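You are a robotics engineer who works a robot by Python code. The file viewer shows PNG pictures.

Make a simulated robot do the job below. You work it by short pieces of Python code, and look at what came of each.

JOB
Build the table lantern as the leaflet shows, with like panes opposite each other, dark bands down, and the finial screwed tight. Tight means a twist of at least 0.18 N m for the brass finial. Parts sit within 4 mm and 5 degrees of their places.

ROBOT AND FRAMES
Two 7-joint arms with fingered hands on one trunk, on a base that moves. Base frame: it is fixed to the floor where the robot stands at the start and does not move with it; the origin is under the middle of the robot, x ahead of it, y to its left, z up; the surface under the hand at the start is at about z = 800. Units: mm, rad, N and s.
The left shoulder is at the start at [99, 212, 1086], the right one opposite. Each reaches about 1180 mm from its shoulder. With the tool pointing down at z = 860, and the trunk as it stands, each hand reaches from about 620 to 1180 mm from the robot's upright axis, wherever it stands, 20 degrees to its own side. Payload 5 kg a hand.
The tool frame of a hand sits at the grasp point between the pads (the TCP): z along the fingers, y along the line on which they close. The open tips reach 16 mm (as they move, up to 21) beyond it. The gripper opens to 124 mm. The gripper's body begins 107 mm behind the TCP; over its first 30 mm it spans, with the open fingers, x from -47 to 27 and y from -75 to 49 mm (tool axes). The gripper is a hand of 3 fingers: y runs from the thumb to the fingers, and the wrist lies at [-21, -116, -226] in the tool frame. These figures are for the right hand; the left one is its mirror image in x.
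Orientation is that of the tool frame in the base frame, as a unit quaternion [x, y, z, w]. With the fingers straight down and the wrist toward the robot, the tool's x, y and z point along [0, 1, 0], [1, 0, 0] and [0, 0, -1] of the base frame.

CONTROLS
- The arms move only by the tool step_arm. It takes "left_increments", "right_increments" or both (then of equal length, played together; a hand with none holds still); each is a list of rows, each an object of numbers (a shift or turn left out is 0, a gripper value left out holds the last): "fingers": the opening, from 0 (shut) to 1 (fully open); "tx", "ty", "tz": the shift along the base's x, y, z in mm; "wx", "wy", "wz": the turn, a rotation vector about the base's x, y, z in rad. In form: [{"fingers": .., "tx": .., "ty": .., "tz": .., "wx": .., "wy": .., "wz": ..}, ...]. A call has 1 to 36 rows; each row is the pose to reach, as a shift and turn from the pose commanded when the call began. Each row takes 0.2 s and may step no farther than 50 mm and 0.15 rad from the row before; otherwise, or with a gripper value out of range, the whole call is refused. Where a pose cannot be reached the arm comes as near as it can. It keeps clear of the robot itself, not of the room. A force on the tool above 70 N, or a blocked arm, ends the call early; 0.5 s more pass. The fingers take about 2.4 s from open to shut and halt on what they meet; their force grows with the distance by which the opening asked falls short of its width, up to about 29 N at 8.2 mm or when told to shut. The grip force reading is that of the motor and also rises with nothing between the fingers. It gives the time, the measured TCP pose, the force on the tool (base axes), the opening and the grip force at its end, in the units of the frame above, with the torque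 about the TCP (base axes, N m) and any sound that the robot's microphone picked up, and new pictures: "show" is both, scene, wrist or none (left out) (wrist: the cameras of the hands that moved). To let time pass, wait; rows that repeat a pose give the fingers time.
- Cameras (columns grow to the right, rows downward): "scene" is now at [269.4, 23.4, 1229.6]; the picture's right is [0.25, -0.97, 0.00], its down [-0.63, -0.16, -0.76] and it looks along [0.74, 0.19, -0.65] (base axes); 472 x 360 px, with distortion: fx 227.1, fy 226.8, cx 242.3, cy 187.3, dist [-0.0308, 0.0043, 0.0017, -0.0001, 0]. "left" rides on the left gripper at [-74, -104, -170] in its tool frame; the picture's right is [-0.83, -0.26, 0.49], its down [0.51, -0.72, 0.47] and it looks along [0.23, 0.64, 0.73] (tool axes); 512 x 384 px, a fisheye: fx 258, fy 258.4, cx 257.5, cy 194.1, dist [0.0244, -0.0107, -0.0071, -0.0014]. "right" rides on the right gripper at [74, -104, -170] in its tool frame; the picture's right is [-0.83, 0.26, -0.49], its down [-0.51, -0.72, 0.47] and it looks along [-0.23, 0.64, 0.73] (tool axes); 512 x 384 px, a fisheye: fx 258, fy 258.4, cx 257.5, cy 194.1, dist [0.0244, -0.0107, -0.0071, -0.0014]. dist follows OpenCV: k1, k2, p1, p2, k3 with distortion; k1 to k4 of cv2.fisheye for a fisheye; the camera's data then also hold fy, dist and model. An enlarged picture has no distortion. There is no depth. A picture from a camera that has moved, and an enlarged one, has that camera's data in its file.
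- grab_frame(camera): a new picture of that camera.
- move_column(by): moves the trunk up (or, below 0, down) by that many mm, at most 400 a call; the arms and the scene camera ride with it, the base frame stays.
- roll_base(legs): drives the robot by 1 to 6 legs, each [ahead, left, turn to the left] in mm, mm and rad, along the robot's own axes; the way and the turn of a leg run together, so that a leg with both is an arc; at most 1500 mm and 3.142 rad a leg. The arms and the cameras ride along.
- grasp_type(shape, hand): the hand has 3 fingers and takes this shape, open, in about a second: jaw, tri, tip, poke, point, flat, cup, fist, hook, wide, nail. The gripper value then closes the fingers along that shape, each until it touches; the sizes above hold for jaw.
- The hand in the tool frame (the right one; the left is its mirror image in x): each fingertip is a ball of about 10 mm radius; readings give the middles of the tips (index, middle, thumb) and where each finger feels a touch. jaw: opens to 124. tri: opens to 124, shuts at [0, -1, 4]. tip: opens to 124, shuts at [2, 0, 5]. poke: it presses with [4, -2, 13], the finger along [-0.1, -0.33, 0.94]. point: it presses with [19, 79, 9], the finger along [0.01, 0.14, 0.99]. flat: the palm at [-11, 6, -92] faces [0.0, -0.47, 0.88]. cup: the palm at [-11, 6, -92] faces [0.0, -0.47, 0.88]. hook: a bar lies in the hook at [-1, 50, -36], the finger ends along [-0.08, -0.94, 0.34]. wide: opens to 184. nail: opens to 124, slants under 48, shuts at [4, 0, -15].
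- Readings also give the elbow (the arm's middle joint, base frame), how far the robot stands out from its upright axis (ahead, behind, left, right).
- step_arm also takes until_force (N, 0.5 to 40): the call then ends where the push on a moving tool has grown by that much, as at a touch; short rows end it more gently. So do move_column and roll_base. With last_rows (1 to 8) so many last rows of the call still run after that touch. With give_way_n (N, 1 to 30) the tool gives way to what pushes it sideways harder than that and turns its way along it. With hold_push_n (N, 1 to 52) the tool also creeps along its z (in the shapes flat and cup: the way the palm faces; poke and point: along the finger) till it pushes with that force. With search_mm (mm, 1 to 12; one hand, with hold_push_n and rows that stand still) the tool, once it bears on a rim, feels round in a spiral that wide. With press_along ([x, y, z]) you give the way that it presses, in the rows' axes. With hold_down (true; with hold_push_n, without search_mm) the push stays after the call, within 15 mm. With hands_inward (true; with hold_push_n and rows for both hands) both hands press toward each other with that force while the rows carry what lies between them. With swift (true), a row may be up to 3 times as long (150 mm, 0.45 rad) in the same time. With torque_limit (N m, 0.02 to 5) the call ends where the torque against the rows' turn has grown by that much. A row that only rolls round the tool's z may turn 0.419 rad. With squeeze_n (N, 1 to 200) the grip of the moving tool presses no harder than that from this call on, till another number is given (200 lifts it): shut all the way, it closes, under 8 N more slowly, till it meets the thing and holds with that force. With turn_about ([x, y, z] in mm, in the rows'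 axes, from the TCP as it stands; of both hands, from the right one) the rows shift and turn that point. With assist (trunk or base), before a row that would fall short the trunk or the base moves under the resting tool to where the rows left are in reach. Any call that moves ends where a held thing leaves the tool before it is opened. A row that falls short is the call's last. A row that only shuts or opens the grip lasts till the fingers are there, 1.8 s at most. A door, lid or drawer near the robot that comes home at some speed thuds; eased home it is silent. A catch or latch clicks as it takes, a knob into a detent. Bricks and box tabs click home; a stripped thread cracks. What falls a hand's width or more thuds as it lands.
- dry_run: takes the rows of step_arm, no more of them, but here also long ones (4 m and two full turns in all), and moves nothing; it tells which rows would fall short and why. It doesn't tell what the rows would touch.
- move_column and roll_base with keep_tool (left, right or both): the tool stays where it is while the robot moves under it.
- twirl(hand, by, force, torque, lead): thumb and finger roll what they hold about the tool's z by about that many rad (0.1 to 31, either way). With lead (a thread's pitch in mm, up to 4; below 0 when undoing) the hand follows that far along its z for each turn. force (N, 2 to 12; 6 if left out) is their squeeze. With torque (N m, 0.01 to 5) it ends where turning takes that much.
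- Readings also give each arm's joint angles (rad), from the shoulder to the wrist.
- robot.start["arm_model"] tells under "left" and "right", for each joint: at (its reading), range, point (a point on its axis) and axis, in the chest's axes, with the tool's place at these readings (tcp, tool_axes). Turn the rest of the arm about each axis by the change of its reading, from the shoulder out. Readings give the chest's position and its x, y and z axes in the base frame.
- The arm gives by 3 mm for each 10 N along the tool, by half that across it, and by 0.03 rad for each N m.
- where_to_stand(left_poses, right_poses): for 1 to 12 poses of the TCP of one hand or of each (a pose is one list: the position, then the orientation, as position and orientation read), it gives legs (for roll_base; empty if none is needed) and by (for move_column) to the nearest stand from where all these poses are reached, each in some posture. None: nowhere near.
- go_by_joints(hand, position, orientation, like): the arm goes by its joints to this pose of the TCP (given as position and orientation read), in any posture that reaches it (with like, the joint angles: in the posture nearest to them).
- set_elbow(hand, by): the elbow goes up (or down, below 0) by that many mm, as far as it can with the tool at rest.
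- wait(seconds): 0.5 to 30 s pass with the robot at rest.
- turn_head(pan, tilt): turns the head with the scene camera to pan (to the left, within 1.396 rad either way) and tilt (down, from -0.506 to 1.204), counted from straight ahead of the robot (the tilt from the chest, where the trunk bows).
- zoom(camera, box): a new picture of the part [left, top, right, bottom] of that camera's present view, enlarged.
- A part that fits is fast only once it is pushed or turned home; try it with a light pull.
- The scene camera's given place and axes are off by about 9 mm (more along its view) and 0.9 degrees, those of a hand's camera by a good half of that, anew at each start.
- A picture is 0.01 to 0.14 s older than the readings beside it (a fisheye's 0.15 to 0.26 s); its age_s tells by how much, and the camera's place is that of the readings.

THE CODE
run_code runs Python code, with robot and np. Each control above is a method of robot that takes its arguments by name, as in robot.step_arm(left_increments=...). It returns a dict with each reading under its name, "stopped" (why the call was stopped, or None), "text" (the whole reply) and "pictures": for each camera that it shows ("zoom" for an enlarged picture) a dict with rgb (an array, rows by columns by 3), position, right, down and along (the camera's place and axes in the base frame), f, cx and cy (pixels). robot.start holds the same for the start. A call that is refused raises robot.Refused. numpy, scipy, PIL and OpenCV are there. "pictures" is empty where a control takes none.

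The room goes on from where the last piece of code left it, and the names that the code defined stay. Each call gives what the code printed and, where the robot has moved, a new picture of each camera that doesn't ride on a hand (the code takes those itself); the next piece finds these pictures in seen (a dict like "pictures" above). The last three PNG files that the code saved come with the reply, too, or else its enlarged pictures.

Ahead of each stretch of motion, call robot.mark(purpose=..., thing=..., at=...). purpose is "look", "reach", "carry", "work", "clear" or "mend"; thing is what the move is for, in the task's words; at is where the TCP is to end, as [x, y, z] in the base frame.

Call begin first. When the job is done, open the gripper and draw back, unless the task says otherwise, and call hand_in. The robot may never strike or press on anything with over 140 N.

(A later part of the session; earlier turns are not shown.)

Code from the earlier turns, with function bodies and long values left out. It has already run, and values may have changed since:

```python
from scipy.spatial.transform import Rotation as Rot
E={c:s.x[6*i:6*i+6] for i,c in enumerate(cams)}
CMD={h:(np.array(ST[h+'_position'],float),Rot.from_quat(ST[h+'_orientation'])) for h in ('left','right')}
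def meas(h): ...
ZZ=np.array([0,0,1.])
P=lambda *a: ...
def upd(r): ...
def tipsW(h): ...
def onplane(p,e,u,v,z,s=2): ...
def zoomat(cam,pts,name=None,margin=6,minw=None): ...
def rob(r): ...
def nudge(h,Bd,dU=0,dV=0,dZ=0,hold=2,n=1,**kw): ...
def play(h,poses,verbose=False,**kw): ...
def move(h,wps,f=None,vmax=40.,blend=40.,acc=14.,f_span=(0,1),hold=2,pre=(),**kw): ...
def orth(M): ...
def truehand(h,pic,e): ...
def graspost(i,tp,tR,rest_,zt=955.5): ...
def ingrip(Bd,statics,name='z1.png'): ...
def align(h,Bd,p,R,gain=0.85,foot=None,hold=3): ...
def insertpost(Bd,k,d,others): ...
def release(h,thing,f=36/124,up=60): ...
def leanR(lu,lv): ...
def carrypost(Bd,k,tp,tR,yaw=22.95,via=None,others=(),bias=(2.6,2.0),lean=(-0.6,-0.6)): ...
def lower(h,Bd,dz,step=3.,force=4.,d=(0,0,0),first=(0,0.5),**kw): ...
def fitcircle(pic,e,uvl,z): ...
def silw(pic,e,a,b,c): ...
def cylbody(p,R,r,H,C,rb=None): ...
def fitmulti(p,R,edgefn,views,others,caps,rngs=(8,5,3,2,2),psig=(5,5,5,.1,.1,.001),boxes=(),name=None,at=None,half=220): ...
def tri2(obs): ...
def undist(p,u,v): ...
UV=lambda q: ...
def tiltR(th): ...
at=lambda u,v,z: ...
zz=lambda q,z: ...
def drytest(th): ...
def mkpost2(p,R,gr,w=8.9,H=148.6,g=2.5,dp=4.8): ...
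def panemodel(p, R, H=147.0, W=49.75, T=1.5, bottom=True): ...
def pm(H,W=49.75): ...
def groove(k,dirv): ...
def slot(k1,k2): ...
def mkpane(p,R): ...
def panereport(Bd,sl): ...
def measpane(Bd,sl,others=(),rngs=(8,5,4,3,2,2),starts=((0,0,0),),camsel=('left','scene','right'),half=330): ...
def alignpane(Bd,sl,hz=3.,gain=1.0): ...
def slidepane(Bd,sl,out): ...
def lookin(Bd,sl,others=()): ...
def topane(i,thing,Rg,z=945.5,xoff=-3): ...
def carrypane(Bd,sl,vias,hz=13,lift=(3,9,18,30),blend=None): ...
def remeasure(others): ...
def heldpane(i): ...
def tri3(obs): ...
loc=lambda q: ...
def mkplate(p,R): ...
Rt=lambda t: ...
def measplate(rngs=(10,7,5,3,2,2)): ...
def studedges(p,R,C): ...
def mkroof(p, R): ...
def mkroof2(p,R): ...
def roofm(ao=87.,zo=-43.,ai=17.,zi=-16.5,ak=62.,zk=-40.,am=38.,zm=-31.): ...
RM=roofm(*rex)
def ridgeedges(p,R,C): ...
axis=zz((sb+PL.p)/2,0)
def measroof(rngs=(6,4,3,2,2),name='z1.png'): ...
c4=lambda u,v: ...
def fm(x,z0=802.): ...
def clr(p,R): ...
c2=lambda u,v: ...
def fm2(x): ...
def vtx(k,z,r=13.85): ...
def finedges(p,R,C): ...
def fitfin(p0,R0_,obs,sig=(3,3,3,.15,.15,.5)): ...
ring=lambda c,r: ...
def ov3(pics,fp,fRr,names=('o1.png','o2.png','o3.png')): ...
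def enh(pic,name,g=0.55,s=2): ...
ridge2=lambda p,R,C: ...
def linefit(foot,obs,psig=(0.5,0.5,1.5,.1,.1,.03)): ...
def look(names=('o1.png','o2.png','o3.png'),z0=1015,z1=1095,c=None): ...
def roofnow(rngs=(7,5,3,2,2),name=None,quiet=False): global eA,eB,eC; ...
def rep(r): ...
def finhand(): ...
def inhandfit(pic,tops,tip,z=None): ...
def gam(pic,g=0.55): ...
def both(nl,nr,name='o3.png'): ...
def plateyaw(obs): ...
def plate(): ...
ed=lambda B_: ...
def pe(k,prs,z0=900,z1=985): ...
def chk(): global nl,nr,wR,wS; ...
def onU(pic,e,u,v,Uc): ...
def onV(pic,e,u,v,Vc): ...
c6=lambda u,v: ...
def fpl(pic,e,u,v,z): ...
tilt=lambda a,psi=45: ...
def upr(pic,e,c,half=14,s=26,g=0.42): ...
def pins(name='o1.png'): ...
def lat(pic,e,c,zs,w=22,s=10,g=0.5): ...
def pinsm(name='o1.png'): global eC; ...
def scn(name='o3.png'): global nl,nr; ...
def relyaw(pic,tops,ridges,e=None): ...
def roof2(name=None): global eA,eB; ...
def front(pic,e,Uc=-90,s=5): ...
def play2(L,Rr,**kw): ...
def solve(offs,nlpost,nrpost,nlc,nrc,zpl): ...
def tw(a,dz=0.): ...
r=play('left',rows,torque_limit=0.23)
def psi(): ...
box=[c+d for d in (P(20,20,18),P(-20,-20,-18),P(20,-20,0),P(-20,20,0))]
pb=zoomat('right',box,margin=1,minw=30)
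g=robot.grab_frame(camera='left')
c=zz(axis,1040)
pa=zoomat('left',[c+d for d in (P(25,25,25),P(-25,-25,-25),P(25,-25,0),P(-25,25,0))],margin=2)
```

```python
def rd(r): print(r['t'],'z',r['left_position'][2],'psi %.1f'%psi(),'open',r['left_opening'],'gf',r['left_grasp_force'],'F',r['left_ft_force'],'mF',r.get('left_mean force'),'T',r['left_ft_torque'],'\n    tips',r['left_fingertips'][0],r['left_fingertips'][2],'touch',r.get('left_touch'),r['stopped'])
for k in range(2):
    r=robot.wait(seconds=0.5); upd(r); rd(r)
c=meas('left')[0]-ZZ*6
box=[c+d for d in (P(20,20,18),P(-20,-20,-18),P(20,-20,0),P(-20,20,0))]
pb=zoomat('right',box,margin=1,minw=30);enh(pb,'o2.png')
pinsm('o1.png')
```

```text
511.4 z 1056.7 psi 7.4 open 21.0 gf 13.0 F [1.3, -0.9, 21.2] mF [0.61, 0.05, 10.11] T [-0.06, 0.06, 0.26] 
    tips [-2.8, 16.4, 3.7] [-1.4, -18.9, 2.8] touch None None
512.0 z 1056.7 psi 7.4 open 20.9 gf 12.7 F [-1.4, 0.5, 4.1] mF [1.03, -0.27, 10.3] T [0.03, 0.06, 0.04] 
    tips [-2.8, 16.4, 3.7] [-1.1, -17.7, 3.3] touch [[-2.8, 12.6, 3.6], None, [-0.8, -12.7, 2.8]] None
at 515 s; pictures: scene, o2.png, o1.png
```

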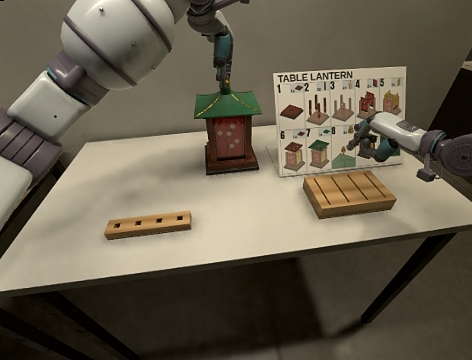

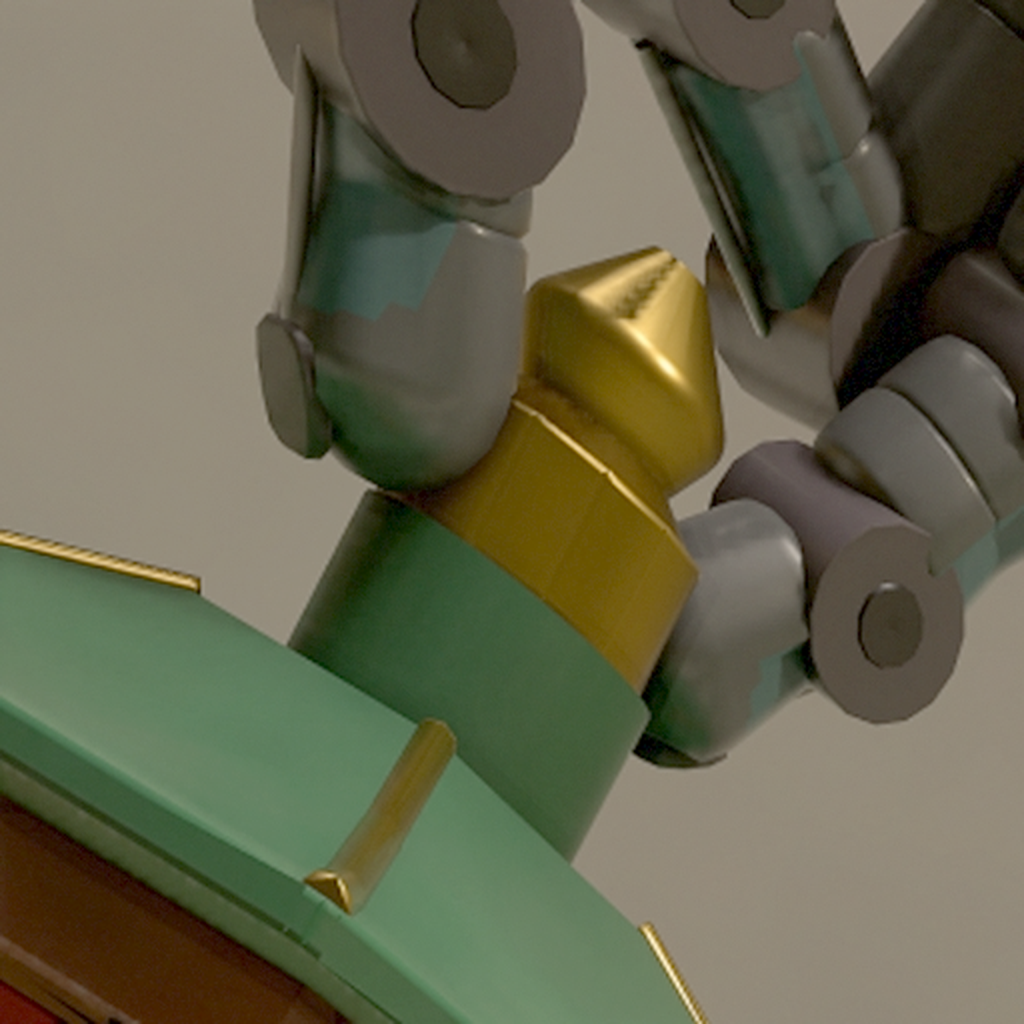

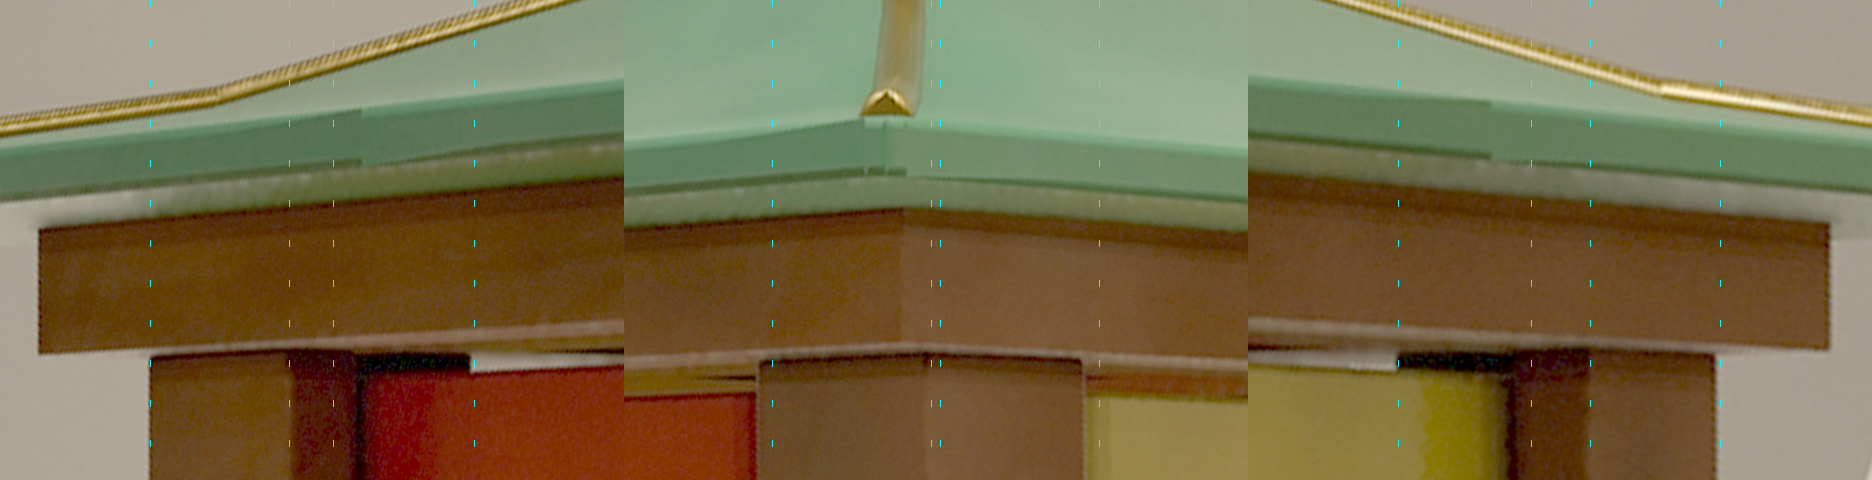

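```python
cp,cR=CMD['left']; mp=meas('left')[0]
p1=zz(cp,1056.2); p2=zz(cp,1059.5)
r=play('left',[(zz(cp,1053.5),cR,0.0),(p1,cR,0.0),(p1,cR,0.0),(p1+ZZ*0.5,cR,33/124),(p2,cR,33/124),(p2,cR,33/124),(p2,cR,33/124)]); rd(r)
c=zz(axis,1040)
pa=zoomat('left',[c+d for d in (P(25,25,25),P(-25,-25,-25),P(25,-25,0),P(-25,25,0))],margin=2)
enh(pa,'o1.png')
pinsm('o2.png')
c=zz(axis,1051)
box=[c+d for d in (P(20,20,18),P(-20,-20,-18),P(20,-20,0),P(-20,20,0))]
pb=zoomat('right',box,margin=1,minw=30);enh(pb,'o3.png')
```

```text
left t 517.0 pos [ 898.6  244.2 1060.6] err [2.02 0.25 1.1 ] roterr(deg) [ 0.16 -0.43  0.26] F [0.3, -0.2, 0.3] T [0.01, -0.02, 0.0] open 33.1 gf 0.0 stopped None
517.0 z 1060.6 psi 7.2 open 33.1 gf 0.0 F [0.3, -0.2, 0.3] mF [0.07, -0.09, 0.25] T [0.01, -0.02, 0.0] 
    tips [-1.1, 25.9, 5.0] [-0.3, -27.5, 4.1] touch None None
at 517 s; pictures: scene, o1.png, o2.png, o3.png
```

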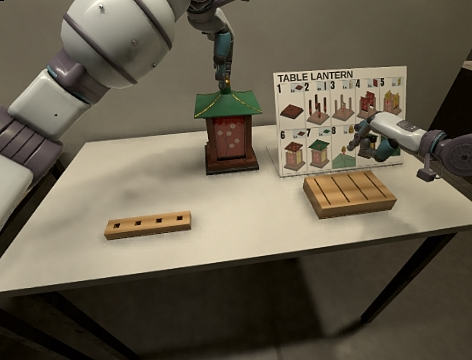

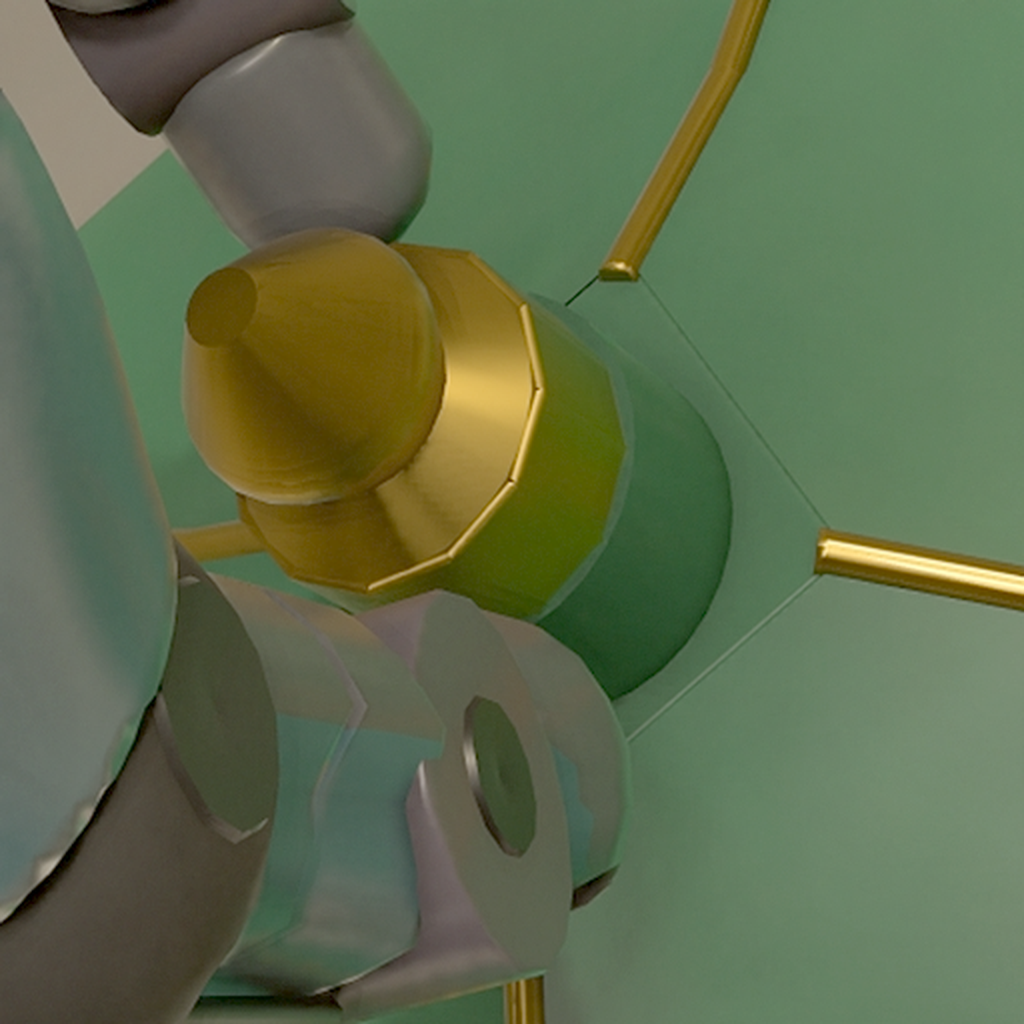

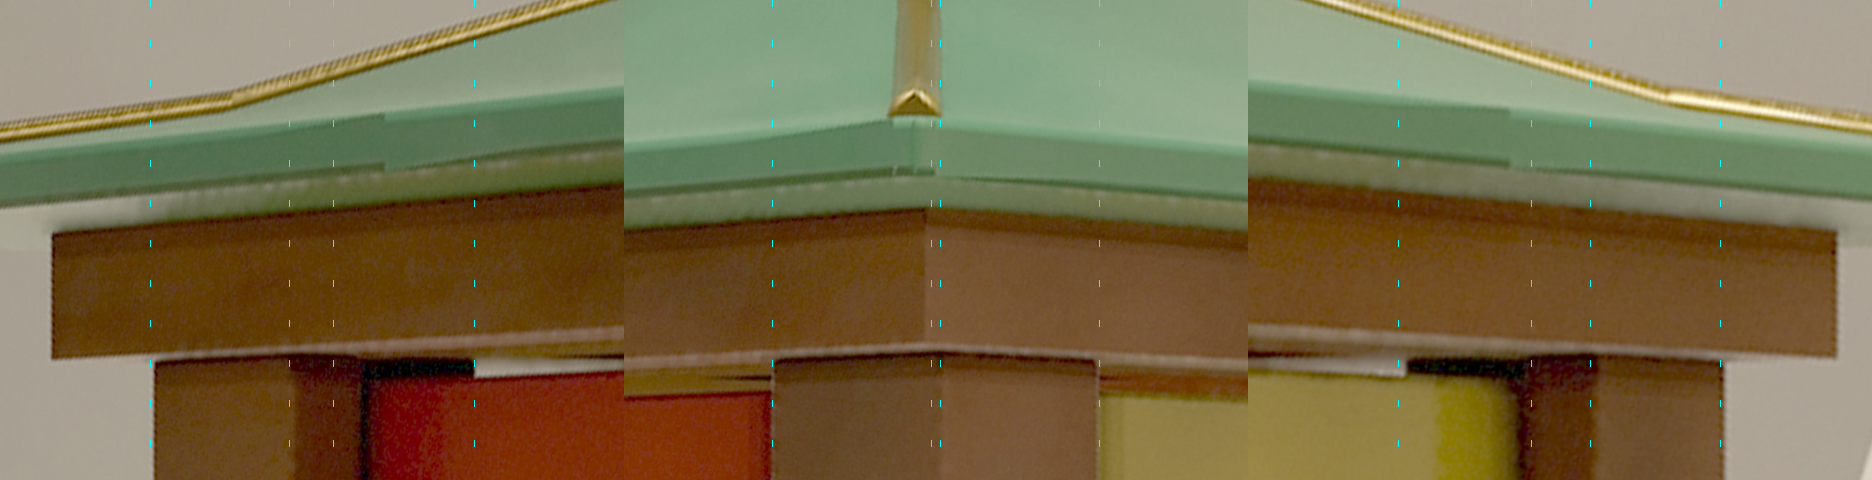

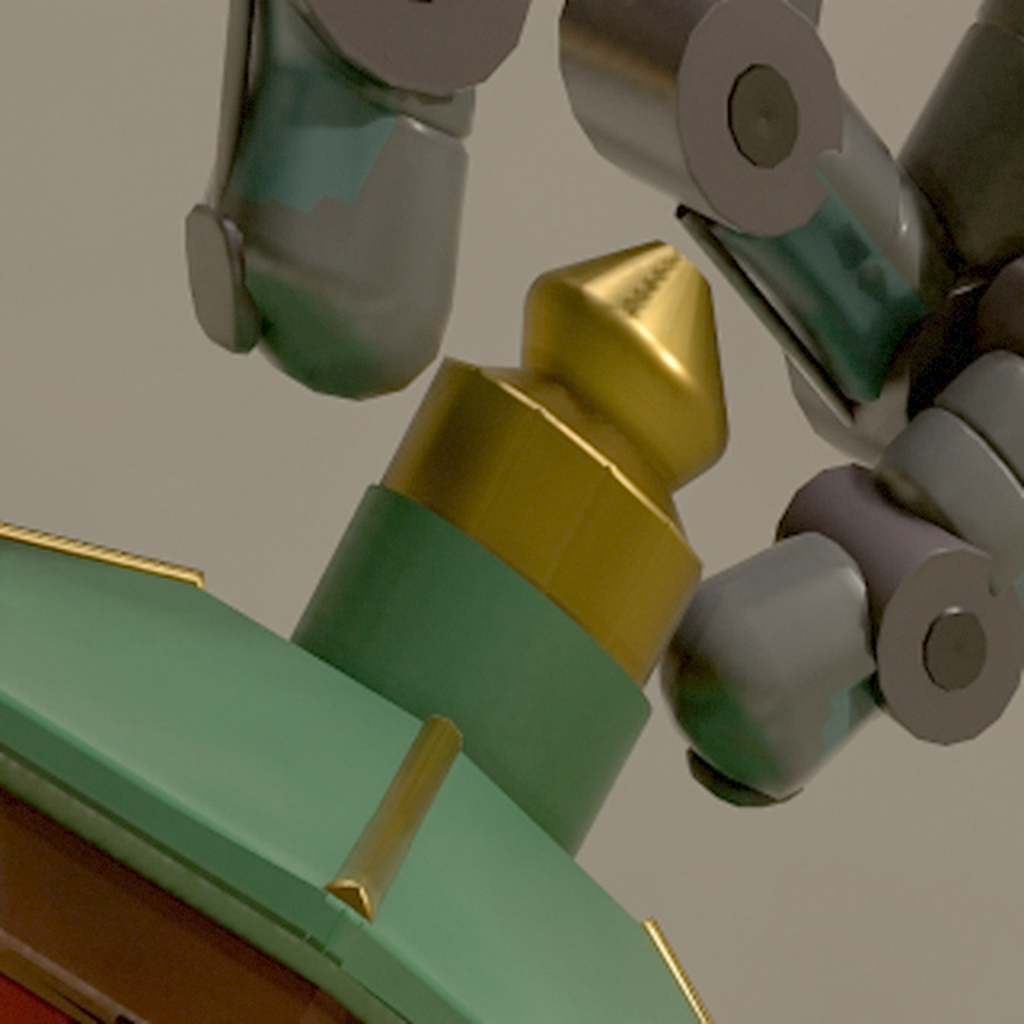

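```python
tops=[(470,253),(526,307),(539,388),(512,482),(449,556),(369,588)]
y=relyaw(pa,tops,{'iFR':(619,270),'iNR':(821,550),'mFR':(731,58)})
Q=np.array([onplane(pa,E['left'],*uv,1059.)[:2] for uv in tops])
# circle fit
A=np.c_[2*Q,np.ones(len(Q))];x=np.linalg.lstsq(A,(Q**2).sum(1),rcond=None)[0];cc=x[:2];print('centre',cc,'r',np.sqrt(x[2]+cc@cc))
print('vertex angles',np.degrees(np.arctan2(*(Q-cc).T[::-1])))
print(tipsW('left'),axis)
```

```text
roof yaw 20.64 finial on roof -5.29
centre [898.72 242.82] r 13.774915964614184
vertex angles [ -45.02  -76.   -104.45 -134.97 -164.51  166.59]
[[ 924.46  246.38 1055.75]
 [ 891.78  256.4  1117.7 ]
 [ 871.38  240.46 1056.34]] [899.07 242.49   0.  ]
at 517 s; pictures: none, as the robot has not moved
```

```python
Rg=tilt(3,2.5); print(Rg.as_matrix())
cen=P(898.4,243.0,1055.5); mid_t=np.array([-1.3,0.0,3.8])
pg=cen-Rg.apply(mid_t); print('want',pg)
robot.mark(purpose="reach",thing="brass finial",at=list(np.round(pg,1)))
pc=pg-P(1.2,0.5,0.4)
cp,cR=CMD['left']
rows=[(cp+(pc-cp)*t,Rot.from_rotvec((Rg*cR.inv()).as_rotvec()*t)*cR,None) for t in (0.3,0.7,1,1,1)]
r=play('left',rows); rd(r); print(meas('left')[0]-pg); print(tipsW('left'))
```

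```text
[[-0.04  1.    0.05]
 [ 1.    0.04  0.  ]
 [ 0.    0.05 -1.  ]]
want [ 898.14  244.29 1059.29]
left t 518.0 pos [ 897.9  244.9 1057.8] err [ 0.96  1.11 -1.09] roterr(deg) [-0.14 -0.33  0.17] F [0.2, -0.1, 0.1] T [-0.01, -0.03, 0.01] open 33.1 gf 0.0 stopped None
518.0 z 1057.8 psi 2.7 open 33.1 gf 0.0 F [0.2, -0.1, 0.1] mF [-0.22, -0.35, 0.15] T [-0.01, -0.03, 0.01] 
    tips [-1.1, 25.9, 5.0] [-0.3, -27.5, 4.1] touch None None
[-0.24  0.61 -1.49]
[[ 924.07  245.01 1054.31]
 [ 889.37  258.27 1114.4 ]
 [ 870.73  243.32 1052.11]]
at 518 s; pictures: scene
```

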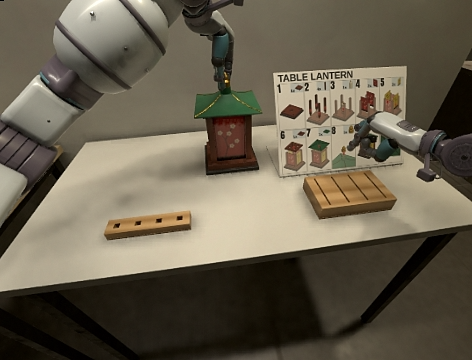

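```python
cp,cR=CMD['left']; p1=cp+P(0.1,-0.4,1.2)
r=play('left',[(p1,cR,None),(p1,cR,30/124),(p1,cR,0.0),(p1,cR,0.0),(p1,cR,0.0)],squeeze_n=12); rd(r); print(meas('left')[0]-pg); print(tipsW('left'))
def side(name='o3.png'):
    c=zz(axis,1051)
    box=[c+d for d in (P(20,20,18),P(-20,-20,-18),P(20,-20,0),P(-20,20,0))]
    pb=zoomat('right',box,margin=1,minw=30);enh(pb,name)
def topv(name='o1.png'):
    global pa
    c=zz(axis,1040)
    pa=zoomat('left',[c+d for d in (P(25,25,25),P(-25,-25,-25),P(25,-25,0),P(-25,25,0))],margin=2);enh(pa,name)
side();topv()
```

```text
left_touch: [[-2.4, 12.9, 5.6], -, [0.4, -13.3, 4.1]]
left t 519.7 pos [ 897.8  245.6 1059.8] err [ 0.76  2.21 -0.29] roterr(deg) [-0.15 -0.17  0.33] F [0.6, 0.0, -1.3] T [0.0, -0.01, 0.02] open 20.0 gf 11.7 stopped None
519.7 z 1059.8 psi 2.8 open 20.0 gf 11.7 F [0.6, 0.0, -1.3] mF [0.09, -0.16, 0.4] T [0.0, -0.01, 0.02] 
    tips [-2.4, 20.0, 4.6] [0.1, -21.3, 3.2] touch [[-2.4, 12.9, 5.6], None, [0.4, -13.3, 4.1]] None
[-0.34  1.31  0.51]
[[ 918.12  244.19 1056.32]
 [ 888.49  258.32 1120.78]
 [ 876.73  244.65 1055.43]]
at 520 s; pictures: scene, o3.png, o1.png
```

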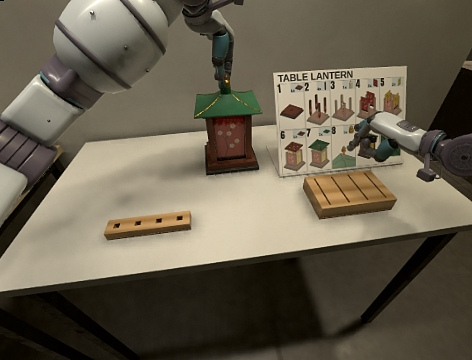

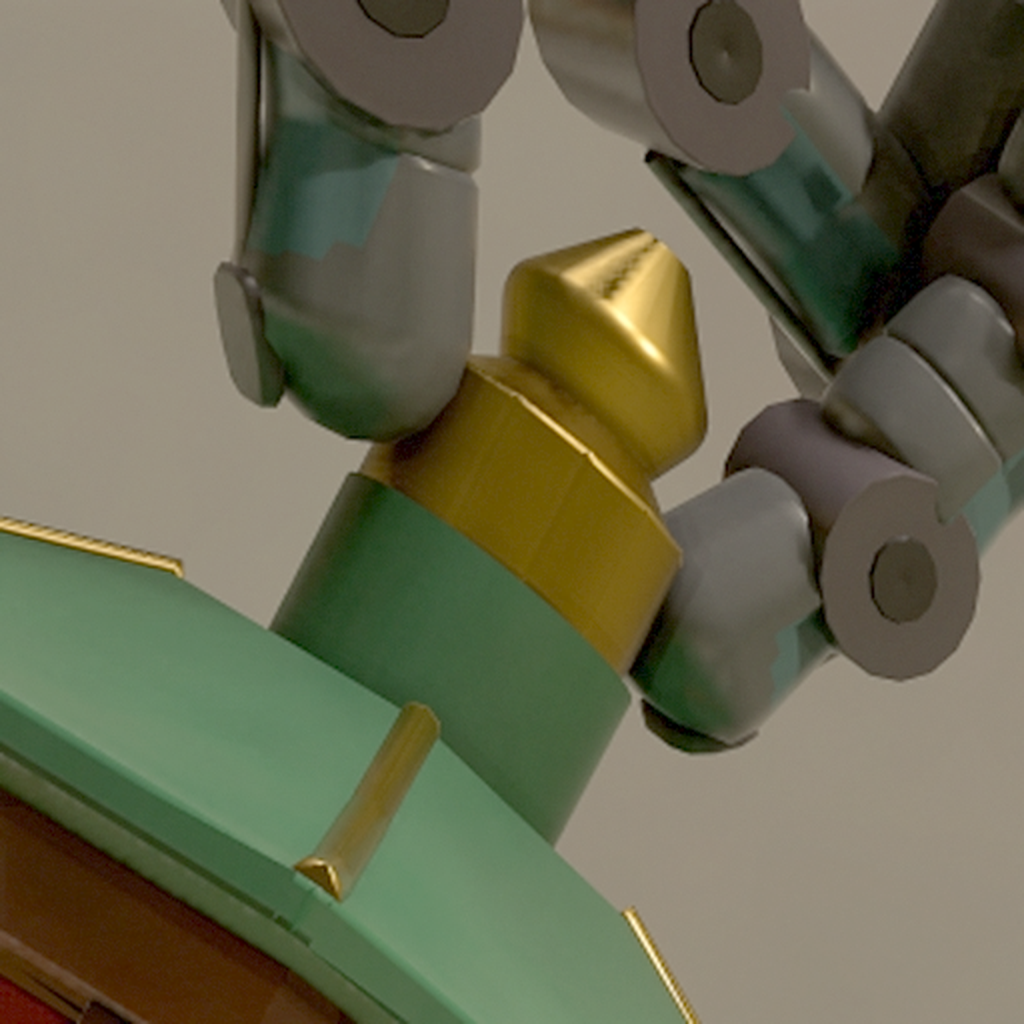

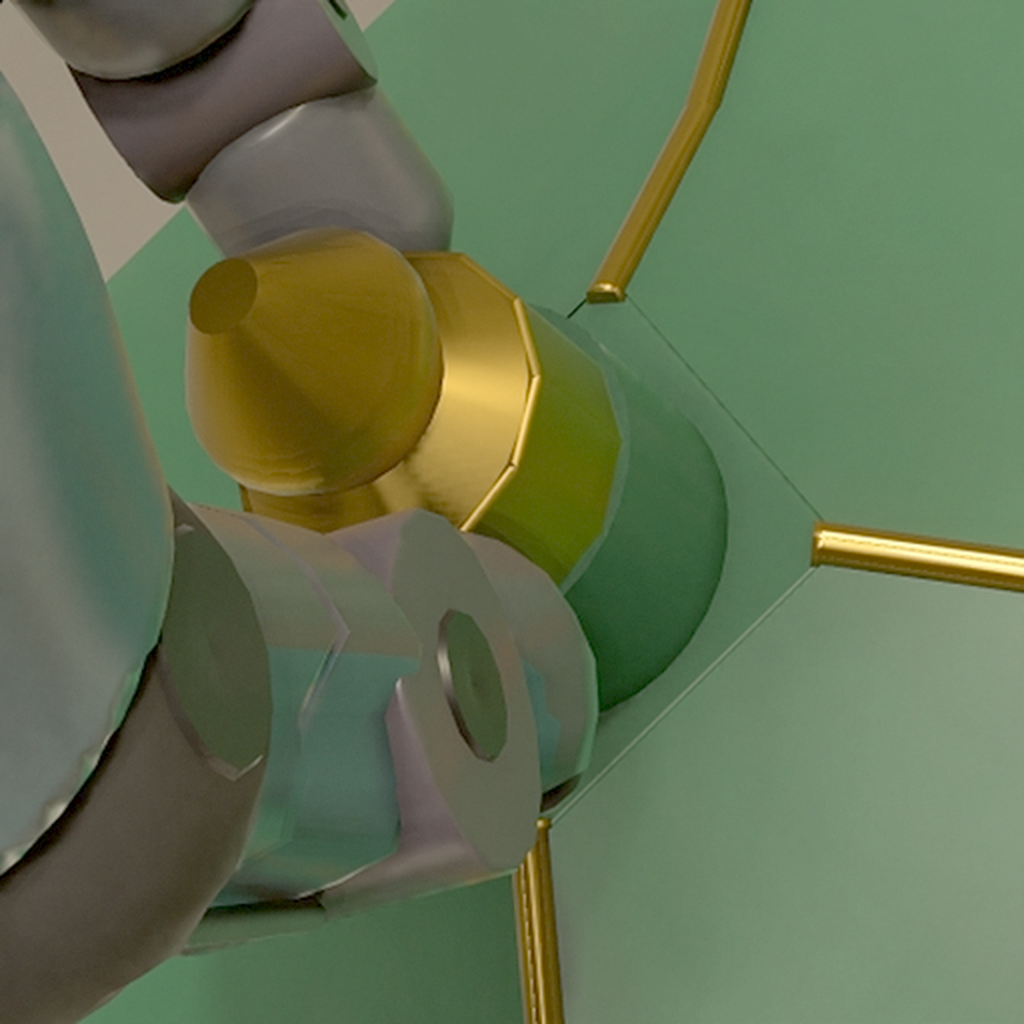

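```python
robot.mark(purpose="work",thing="brass finial",at=[898.2,244.5,1059.0])
piv_t=np.array([-1.1,-0.2,4.])
cp,cR=CMD['left']; CP0,CR0=cp+P(0.5,-1.2,-3.8),cR; PIV=CP0+CR0.apply(piv_t)
def tw(a,dz=0.):
    Q=Rot.from_rotvec([0,0,-a]); return (PIV+Q.apply(CP0-PIV)-ZZ*dz,Q*CR0,None)
r=play('left',[tw(0,-2.2),tw(0,-0.6),tw(0.01),tw(0.03),tw(0.05),tw(0.05),tw(0.05)],torque_limit=0.25); rd(r)
ang=0.05
def calm(r): 
    t=r['left_fingertips']; return t[0][1]-t[2][1]>38.5 and r.get('left_touch') is not None
if calm(r) and not r['stopped'] and r['left_ft_torque'][2]<0.15:
    r=play('left',[tw(0.0667),tw(0.0833),tw(0.10),tw(0.10),tw(0.10)],torque_limit=0.2); rd(r); ang=0.1
side();topv();pinsm('o2.png')
```

```text
left_touch: [[-2.9, 13.7, 5.1], -, [1.1, -13.3, 3.3]]
left t 521.2 pos [ 897.6  243.8 1060.2] err [0.   1.61 3.91] roterr(deg) [-0.08 -0.81  0.36] F [0.1, 1.3, 4.4] T [-0.01, -0.01, 0.08] open 19.3 gf 11.8 stopped None
521.2 z 1060.2 psi 0.0 open 19.3 gf 11.8 F [0.1, 1.3, 4.4] mF [-0.09, 1.2, 4.6] T [-0.01, -0.01, 0.08] 
    tips [-2.5, 20.6, 6.5] [0.1, -21.3, 3.2] touch [[-2.9, 13.7, 5.1], None, [1.1, -13.3, 3.3]] None
left_touch: [[-2.5, 14.1, 5.5], -, [0.2, -12.9, 4.3]]
left t 522.3 pos [ 898.5  244.6 1060.4] err [0.85 2.41 4.11] roterr(deg) [ 0.06 -0.73  0.23] F [0.4, 0.1, 4.3] T [-0.01, 0.03, 0.16] open 19.4 gf 11.7 stopped None
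522.3 z 1060.4 psi -3.0 open 19.4 gf 11.7 F [0.4, 0.1, 4.3] mF [0.06, 0.04, 3.46] T [-0.01, 0.03, 0.16] 
    tips [-2.5, 20.6, 6.5] [-2.3, -21.4, 3.6] touch [[-2.5, 14.1, 5.5], None, [0.2, -12.9, 4.3]] None
at 522 s; pictures: scene, o3.png, o1.png, o2.png
```

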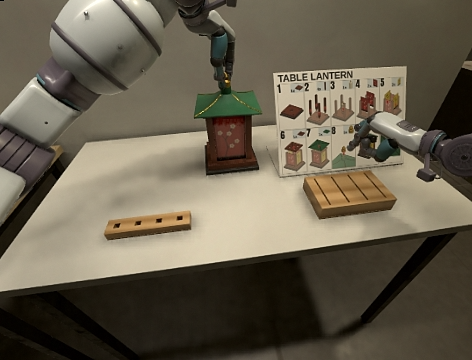

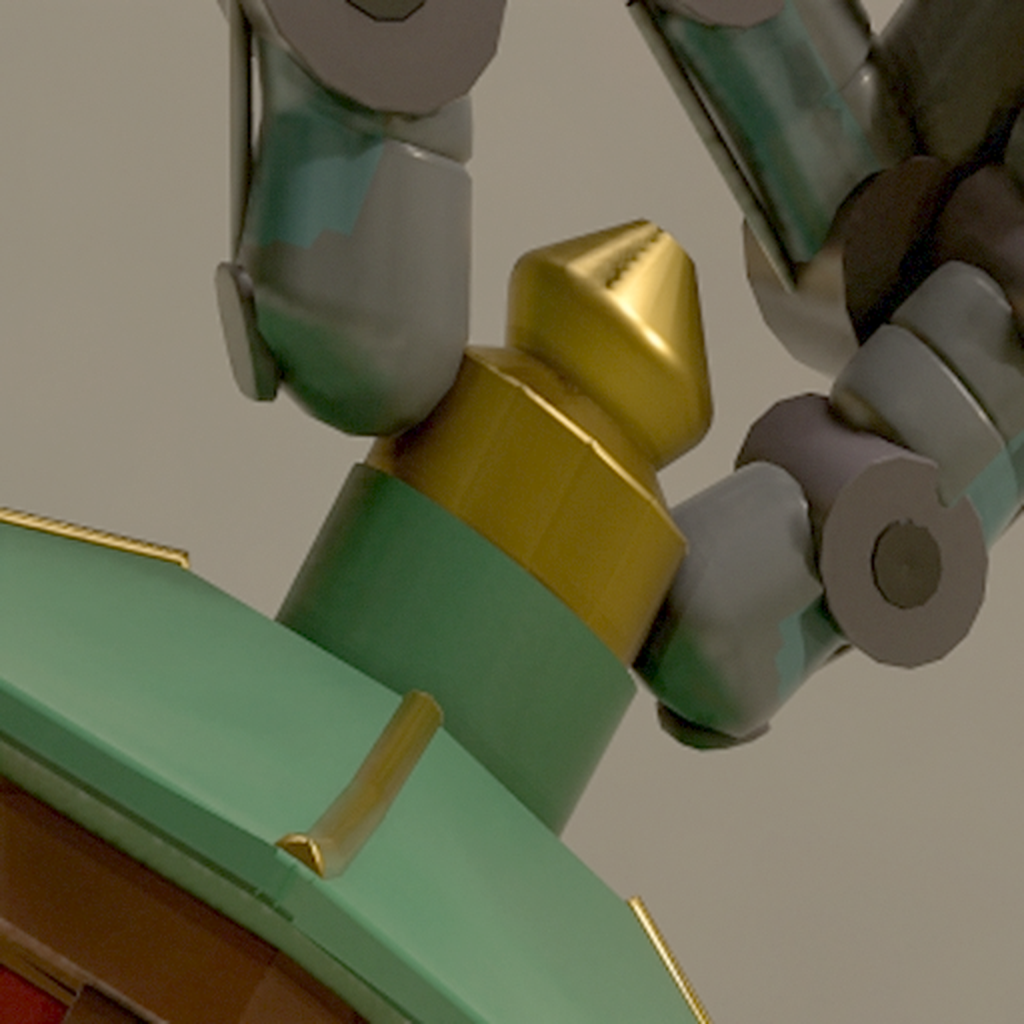

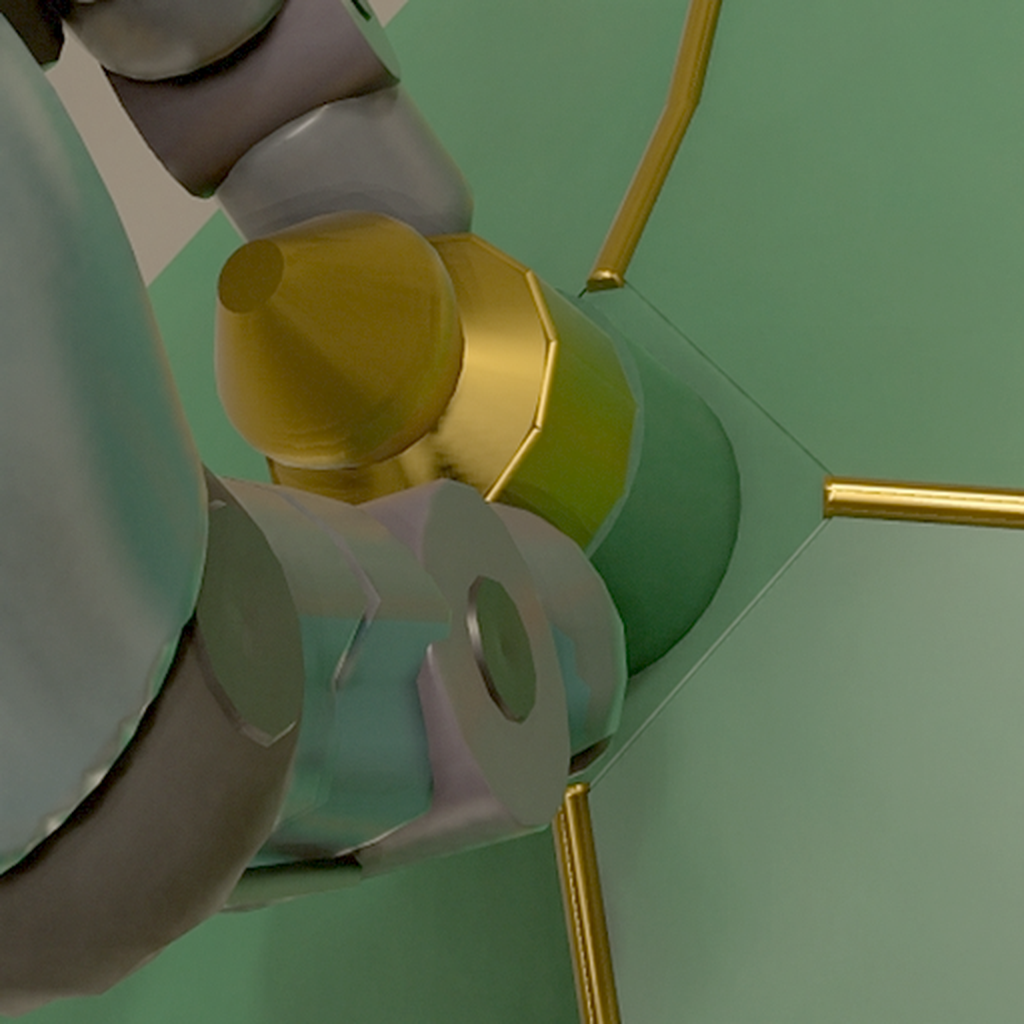

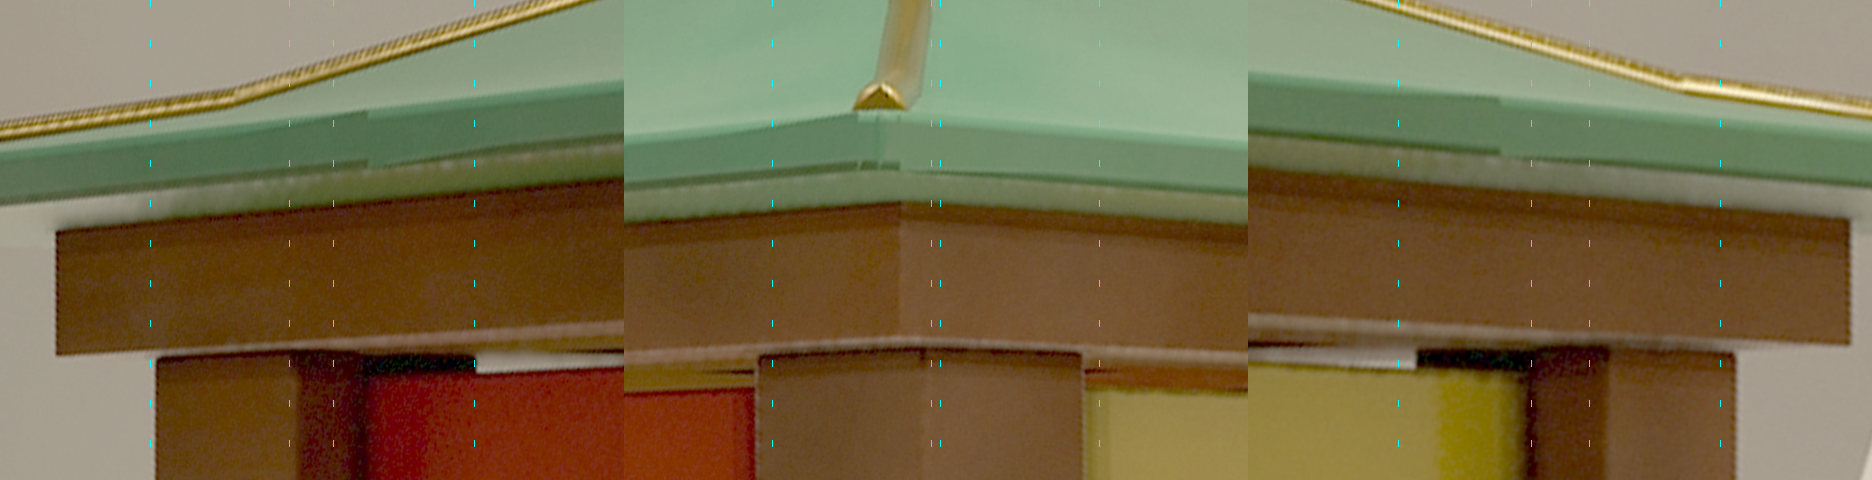

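```python
relyaw(pa,[(473,237),(532,275),(553,342),(538,429)],{'iFR':(605,281),'iNR':(828,497),'iNL':(575,792),'mFR':(685,92)})
r=play('left',[tw(0.113,0.6),tw(0.127,1.2),tw(0.14,1.5),tw(0.14,1.5),tw(0.14,1.5)],torque_limit=0.14); rd(r); ang=0.14
side();topv();pinsm('o2.png')
```

```text
roof yaw 20.16 finial on roof -6.5
left_touch: [[-2.6, 14.2, 5.2], -, [-0.6, -12.7, 3.5]]
left t 523.4 pos [ 898.7  244.1 1060.3] err [1.   1.91 5.51] roterr(deg) [-0.15 -0.8   0.58] F [0.3, 1.1, 5.1] T [-0.03, 0.03, 0.17] open 19.4 gf 11.7 stopped None
523.4 z 1060.3 psi -4.9 open 19.4 gf 11.7 F [0.3, 1.1, 5.1] mF [-0.2, 1.16, 5.05] T [-0.03, 0.03, 0.17] 
    tips [-2.5, 20.6, 6.5] [-2.3, -21.4, 3.6] touch [[-2.6, 14.2, 5.2], None, [-0.6, -12.7, 3.5]] None
at 523 s; pictures: scene, o3.png, o1.png, o2.png
```

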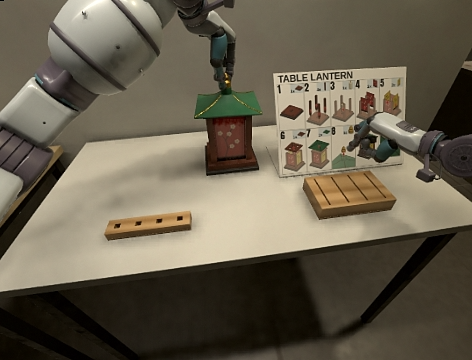

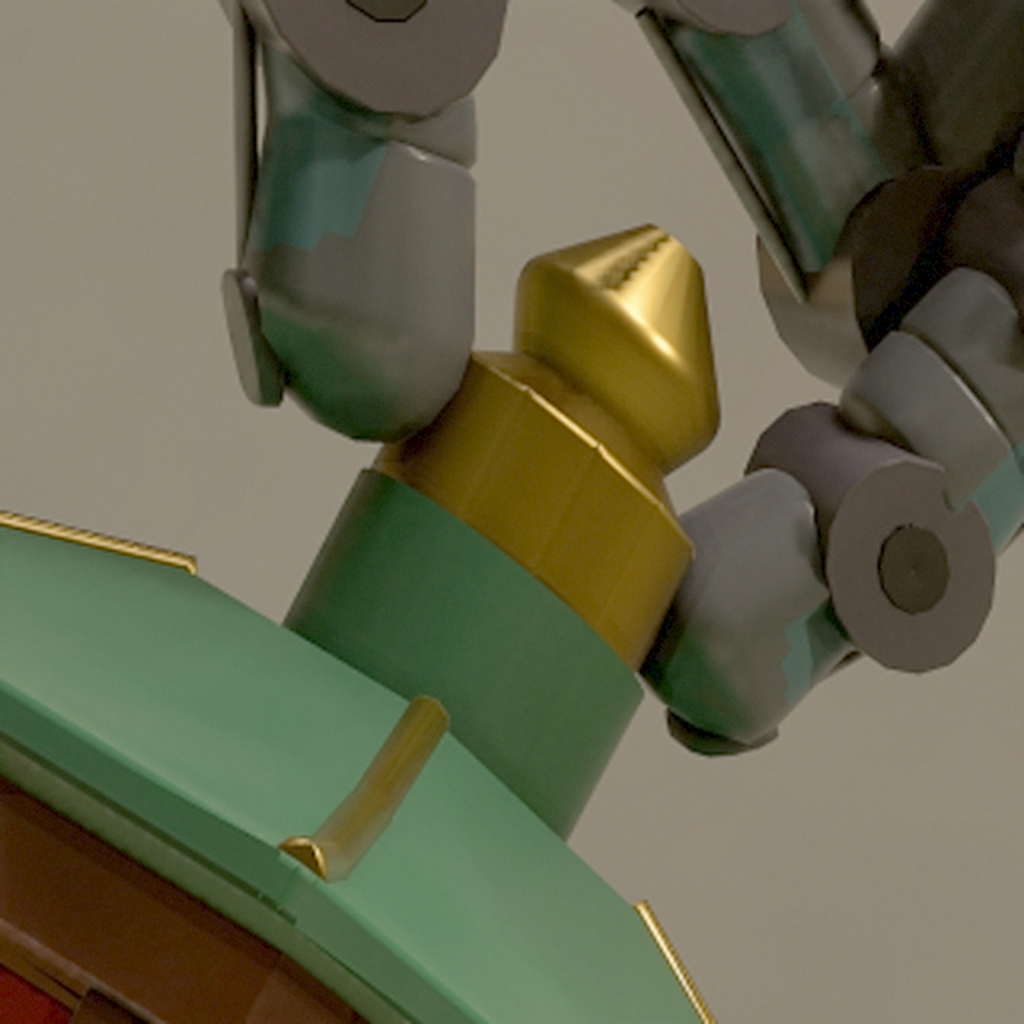

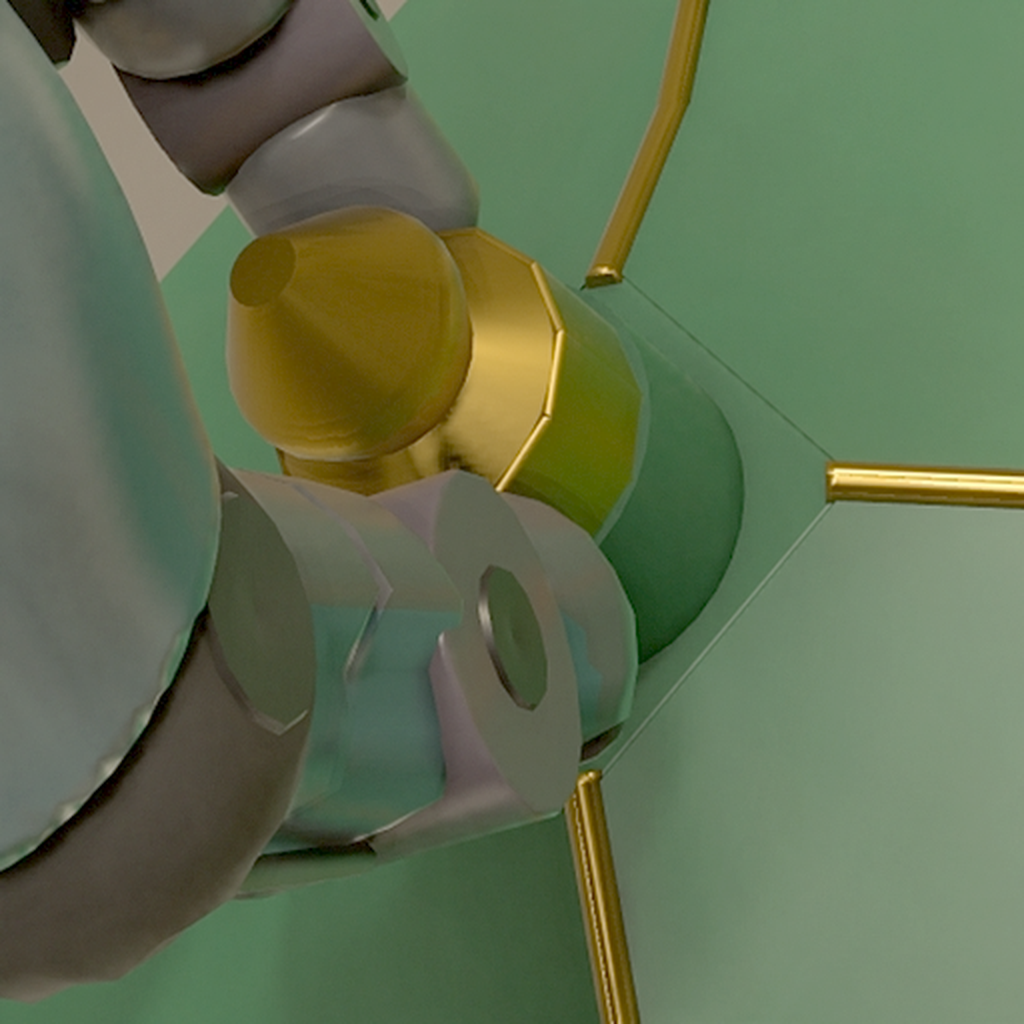

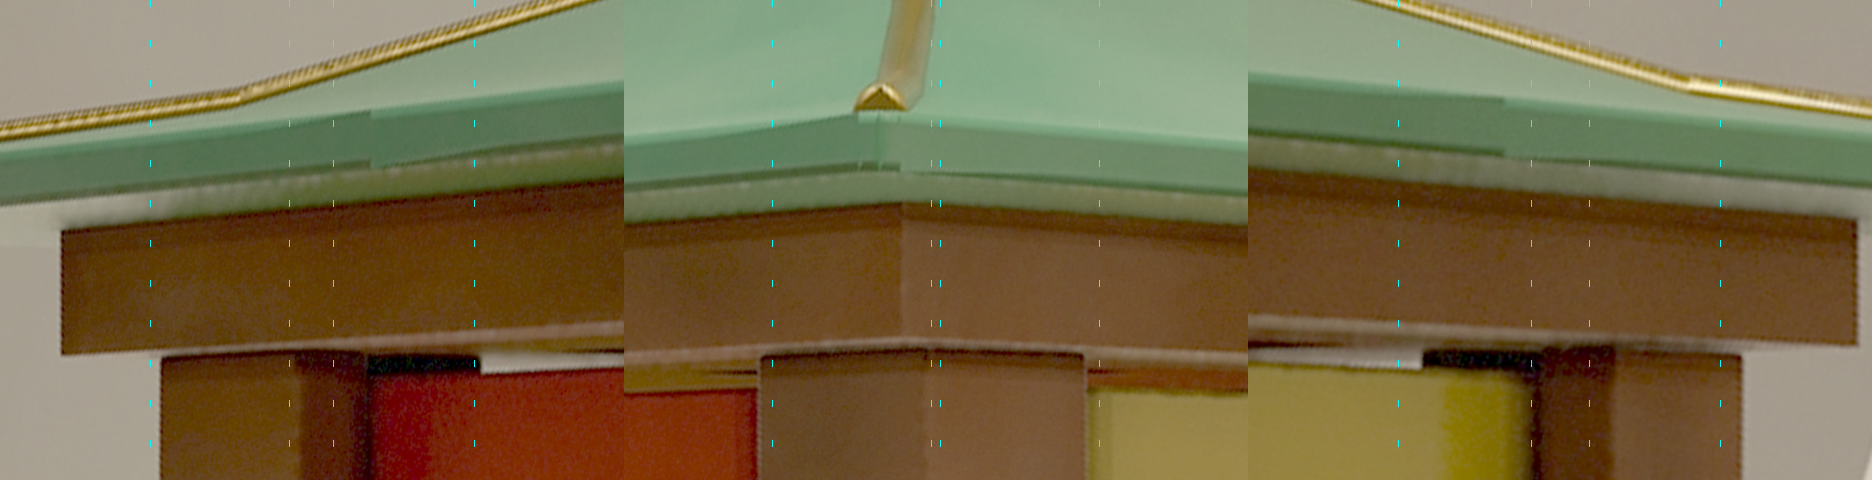

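```python
relyaw(pa,[(477,230),(537,265),(560,332),(547,415)],{'iFR':(603,275),'iNR':(830,482),'iNL':(587,777),'mFR':(675,95)})
CP0=CP0+P(-0.3,0.5,0); PIV=CP0+CR0.apply(piv_t)
def twf(a,dz): p,R,_=tw(a,dz); return (p,R,0.0)
r=play('left',[twf(0.14,1.8),twf(0.153,2.1),twf(0.167,2.4),twf(0.18,2.5),twf(0.18,2.5),twf(0.18,2.5)],squeeze_n=18,torque_limit=0.14); rd(r); ang=0.18
side();topv();pinsm('o2.png')
```

```text
roof yaw 19.84 finial on roof -6.63
left_touch: [[-3.2, 14.3, 5.3], -, [-1.1, -13.6, 4.4]]
left t 525.2 pos [ 899.   244.6 1059.4] err [1.56 1.92 5.61] roterr(deg) [-0.12 -0.97  0.43] F [0.3, 0.8, 8.4] T [-0.04, -0.01, 0.29] open 19.8 gf 18.3 stopped None
525.2 z 1059.4 psi -7.4 open 19.8 gf 18.3 F [0.3, 0.8, 8.4] mF [0.06, 0.82, 8.2] T [-0.04, -0.01, 0.29] 
    tips [-2.0, 19.6, 4.8] [-1.9, -19.8, 3.1] touch [[-3.2, 14.3, 5.3], None, [-1.1, -13.6, 4.4]] None
at 525 s; pictures: scene, o3.png, o1.png, o2.png
```

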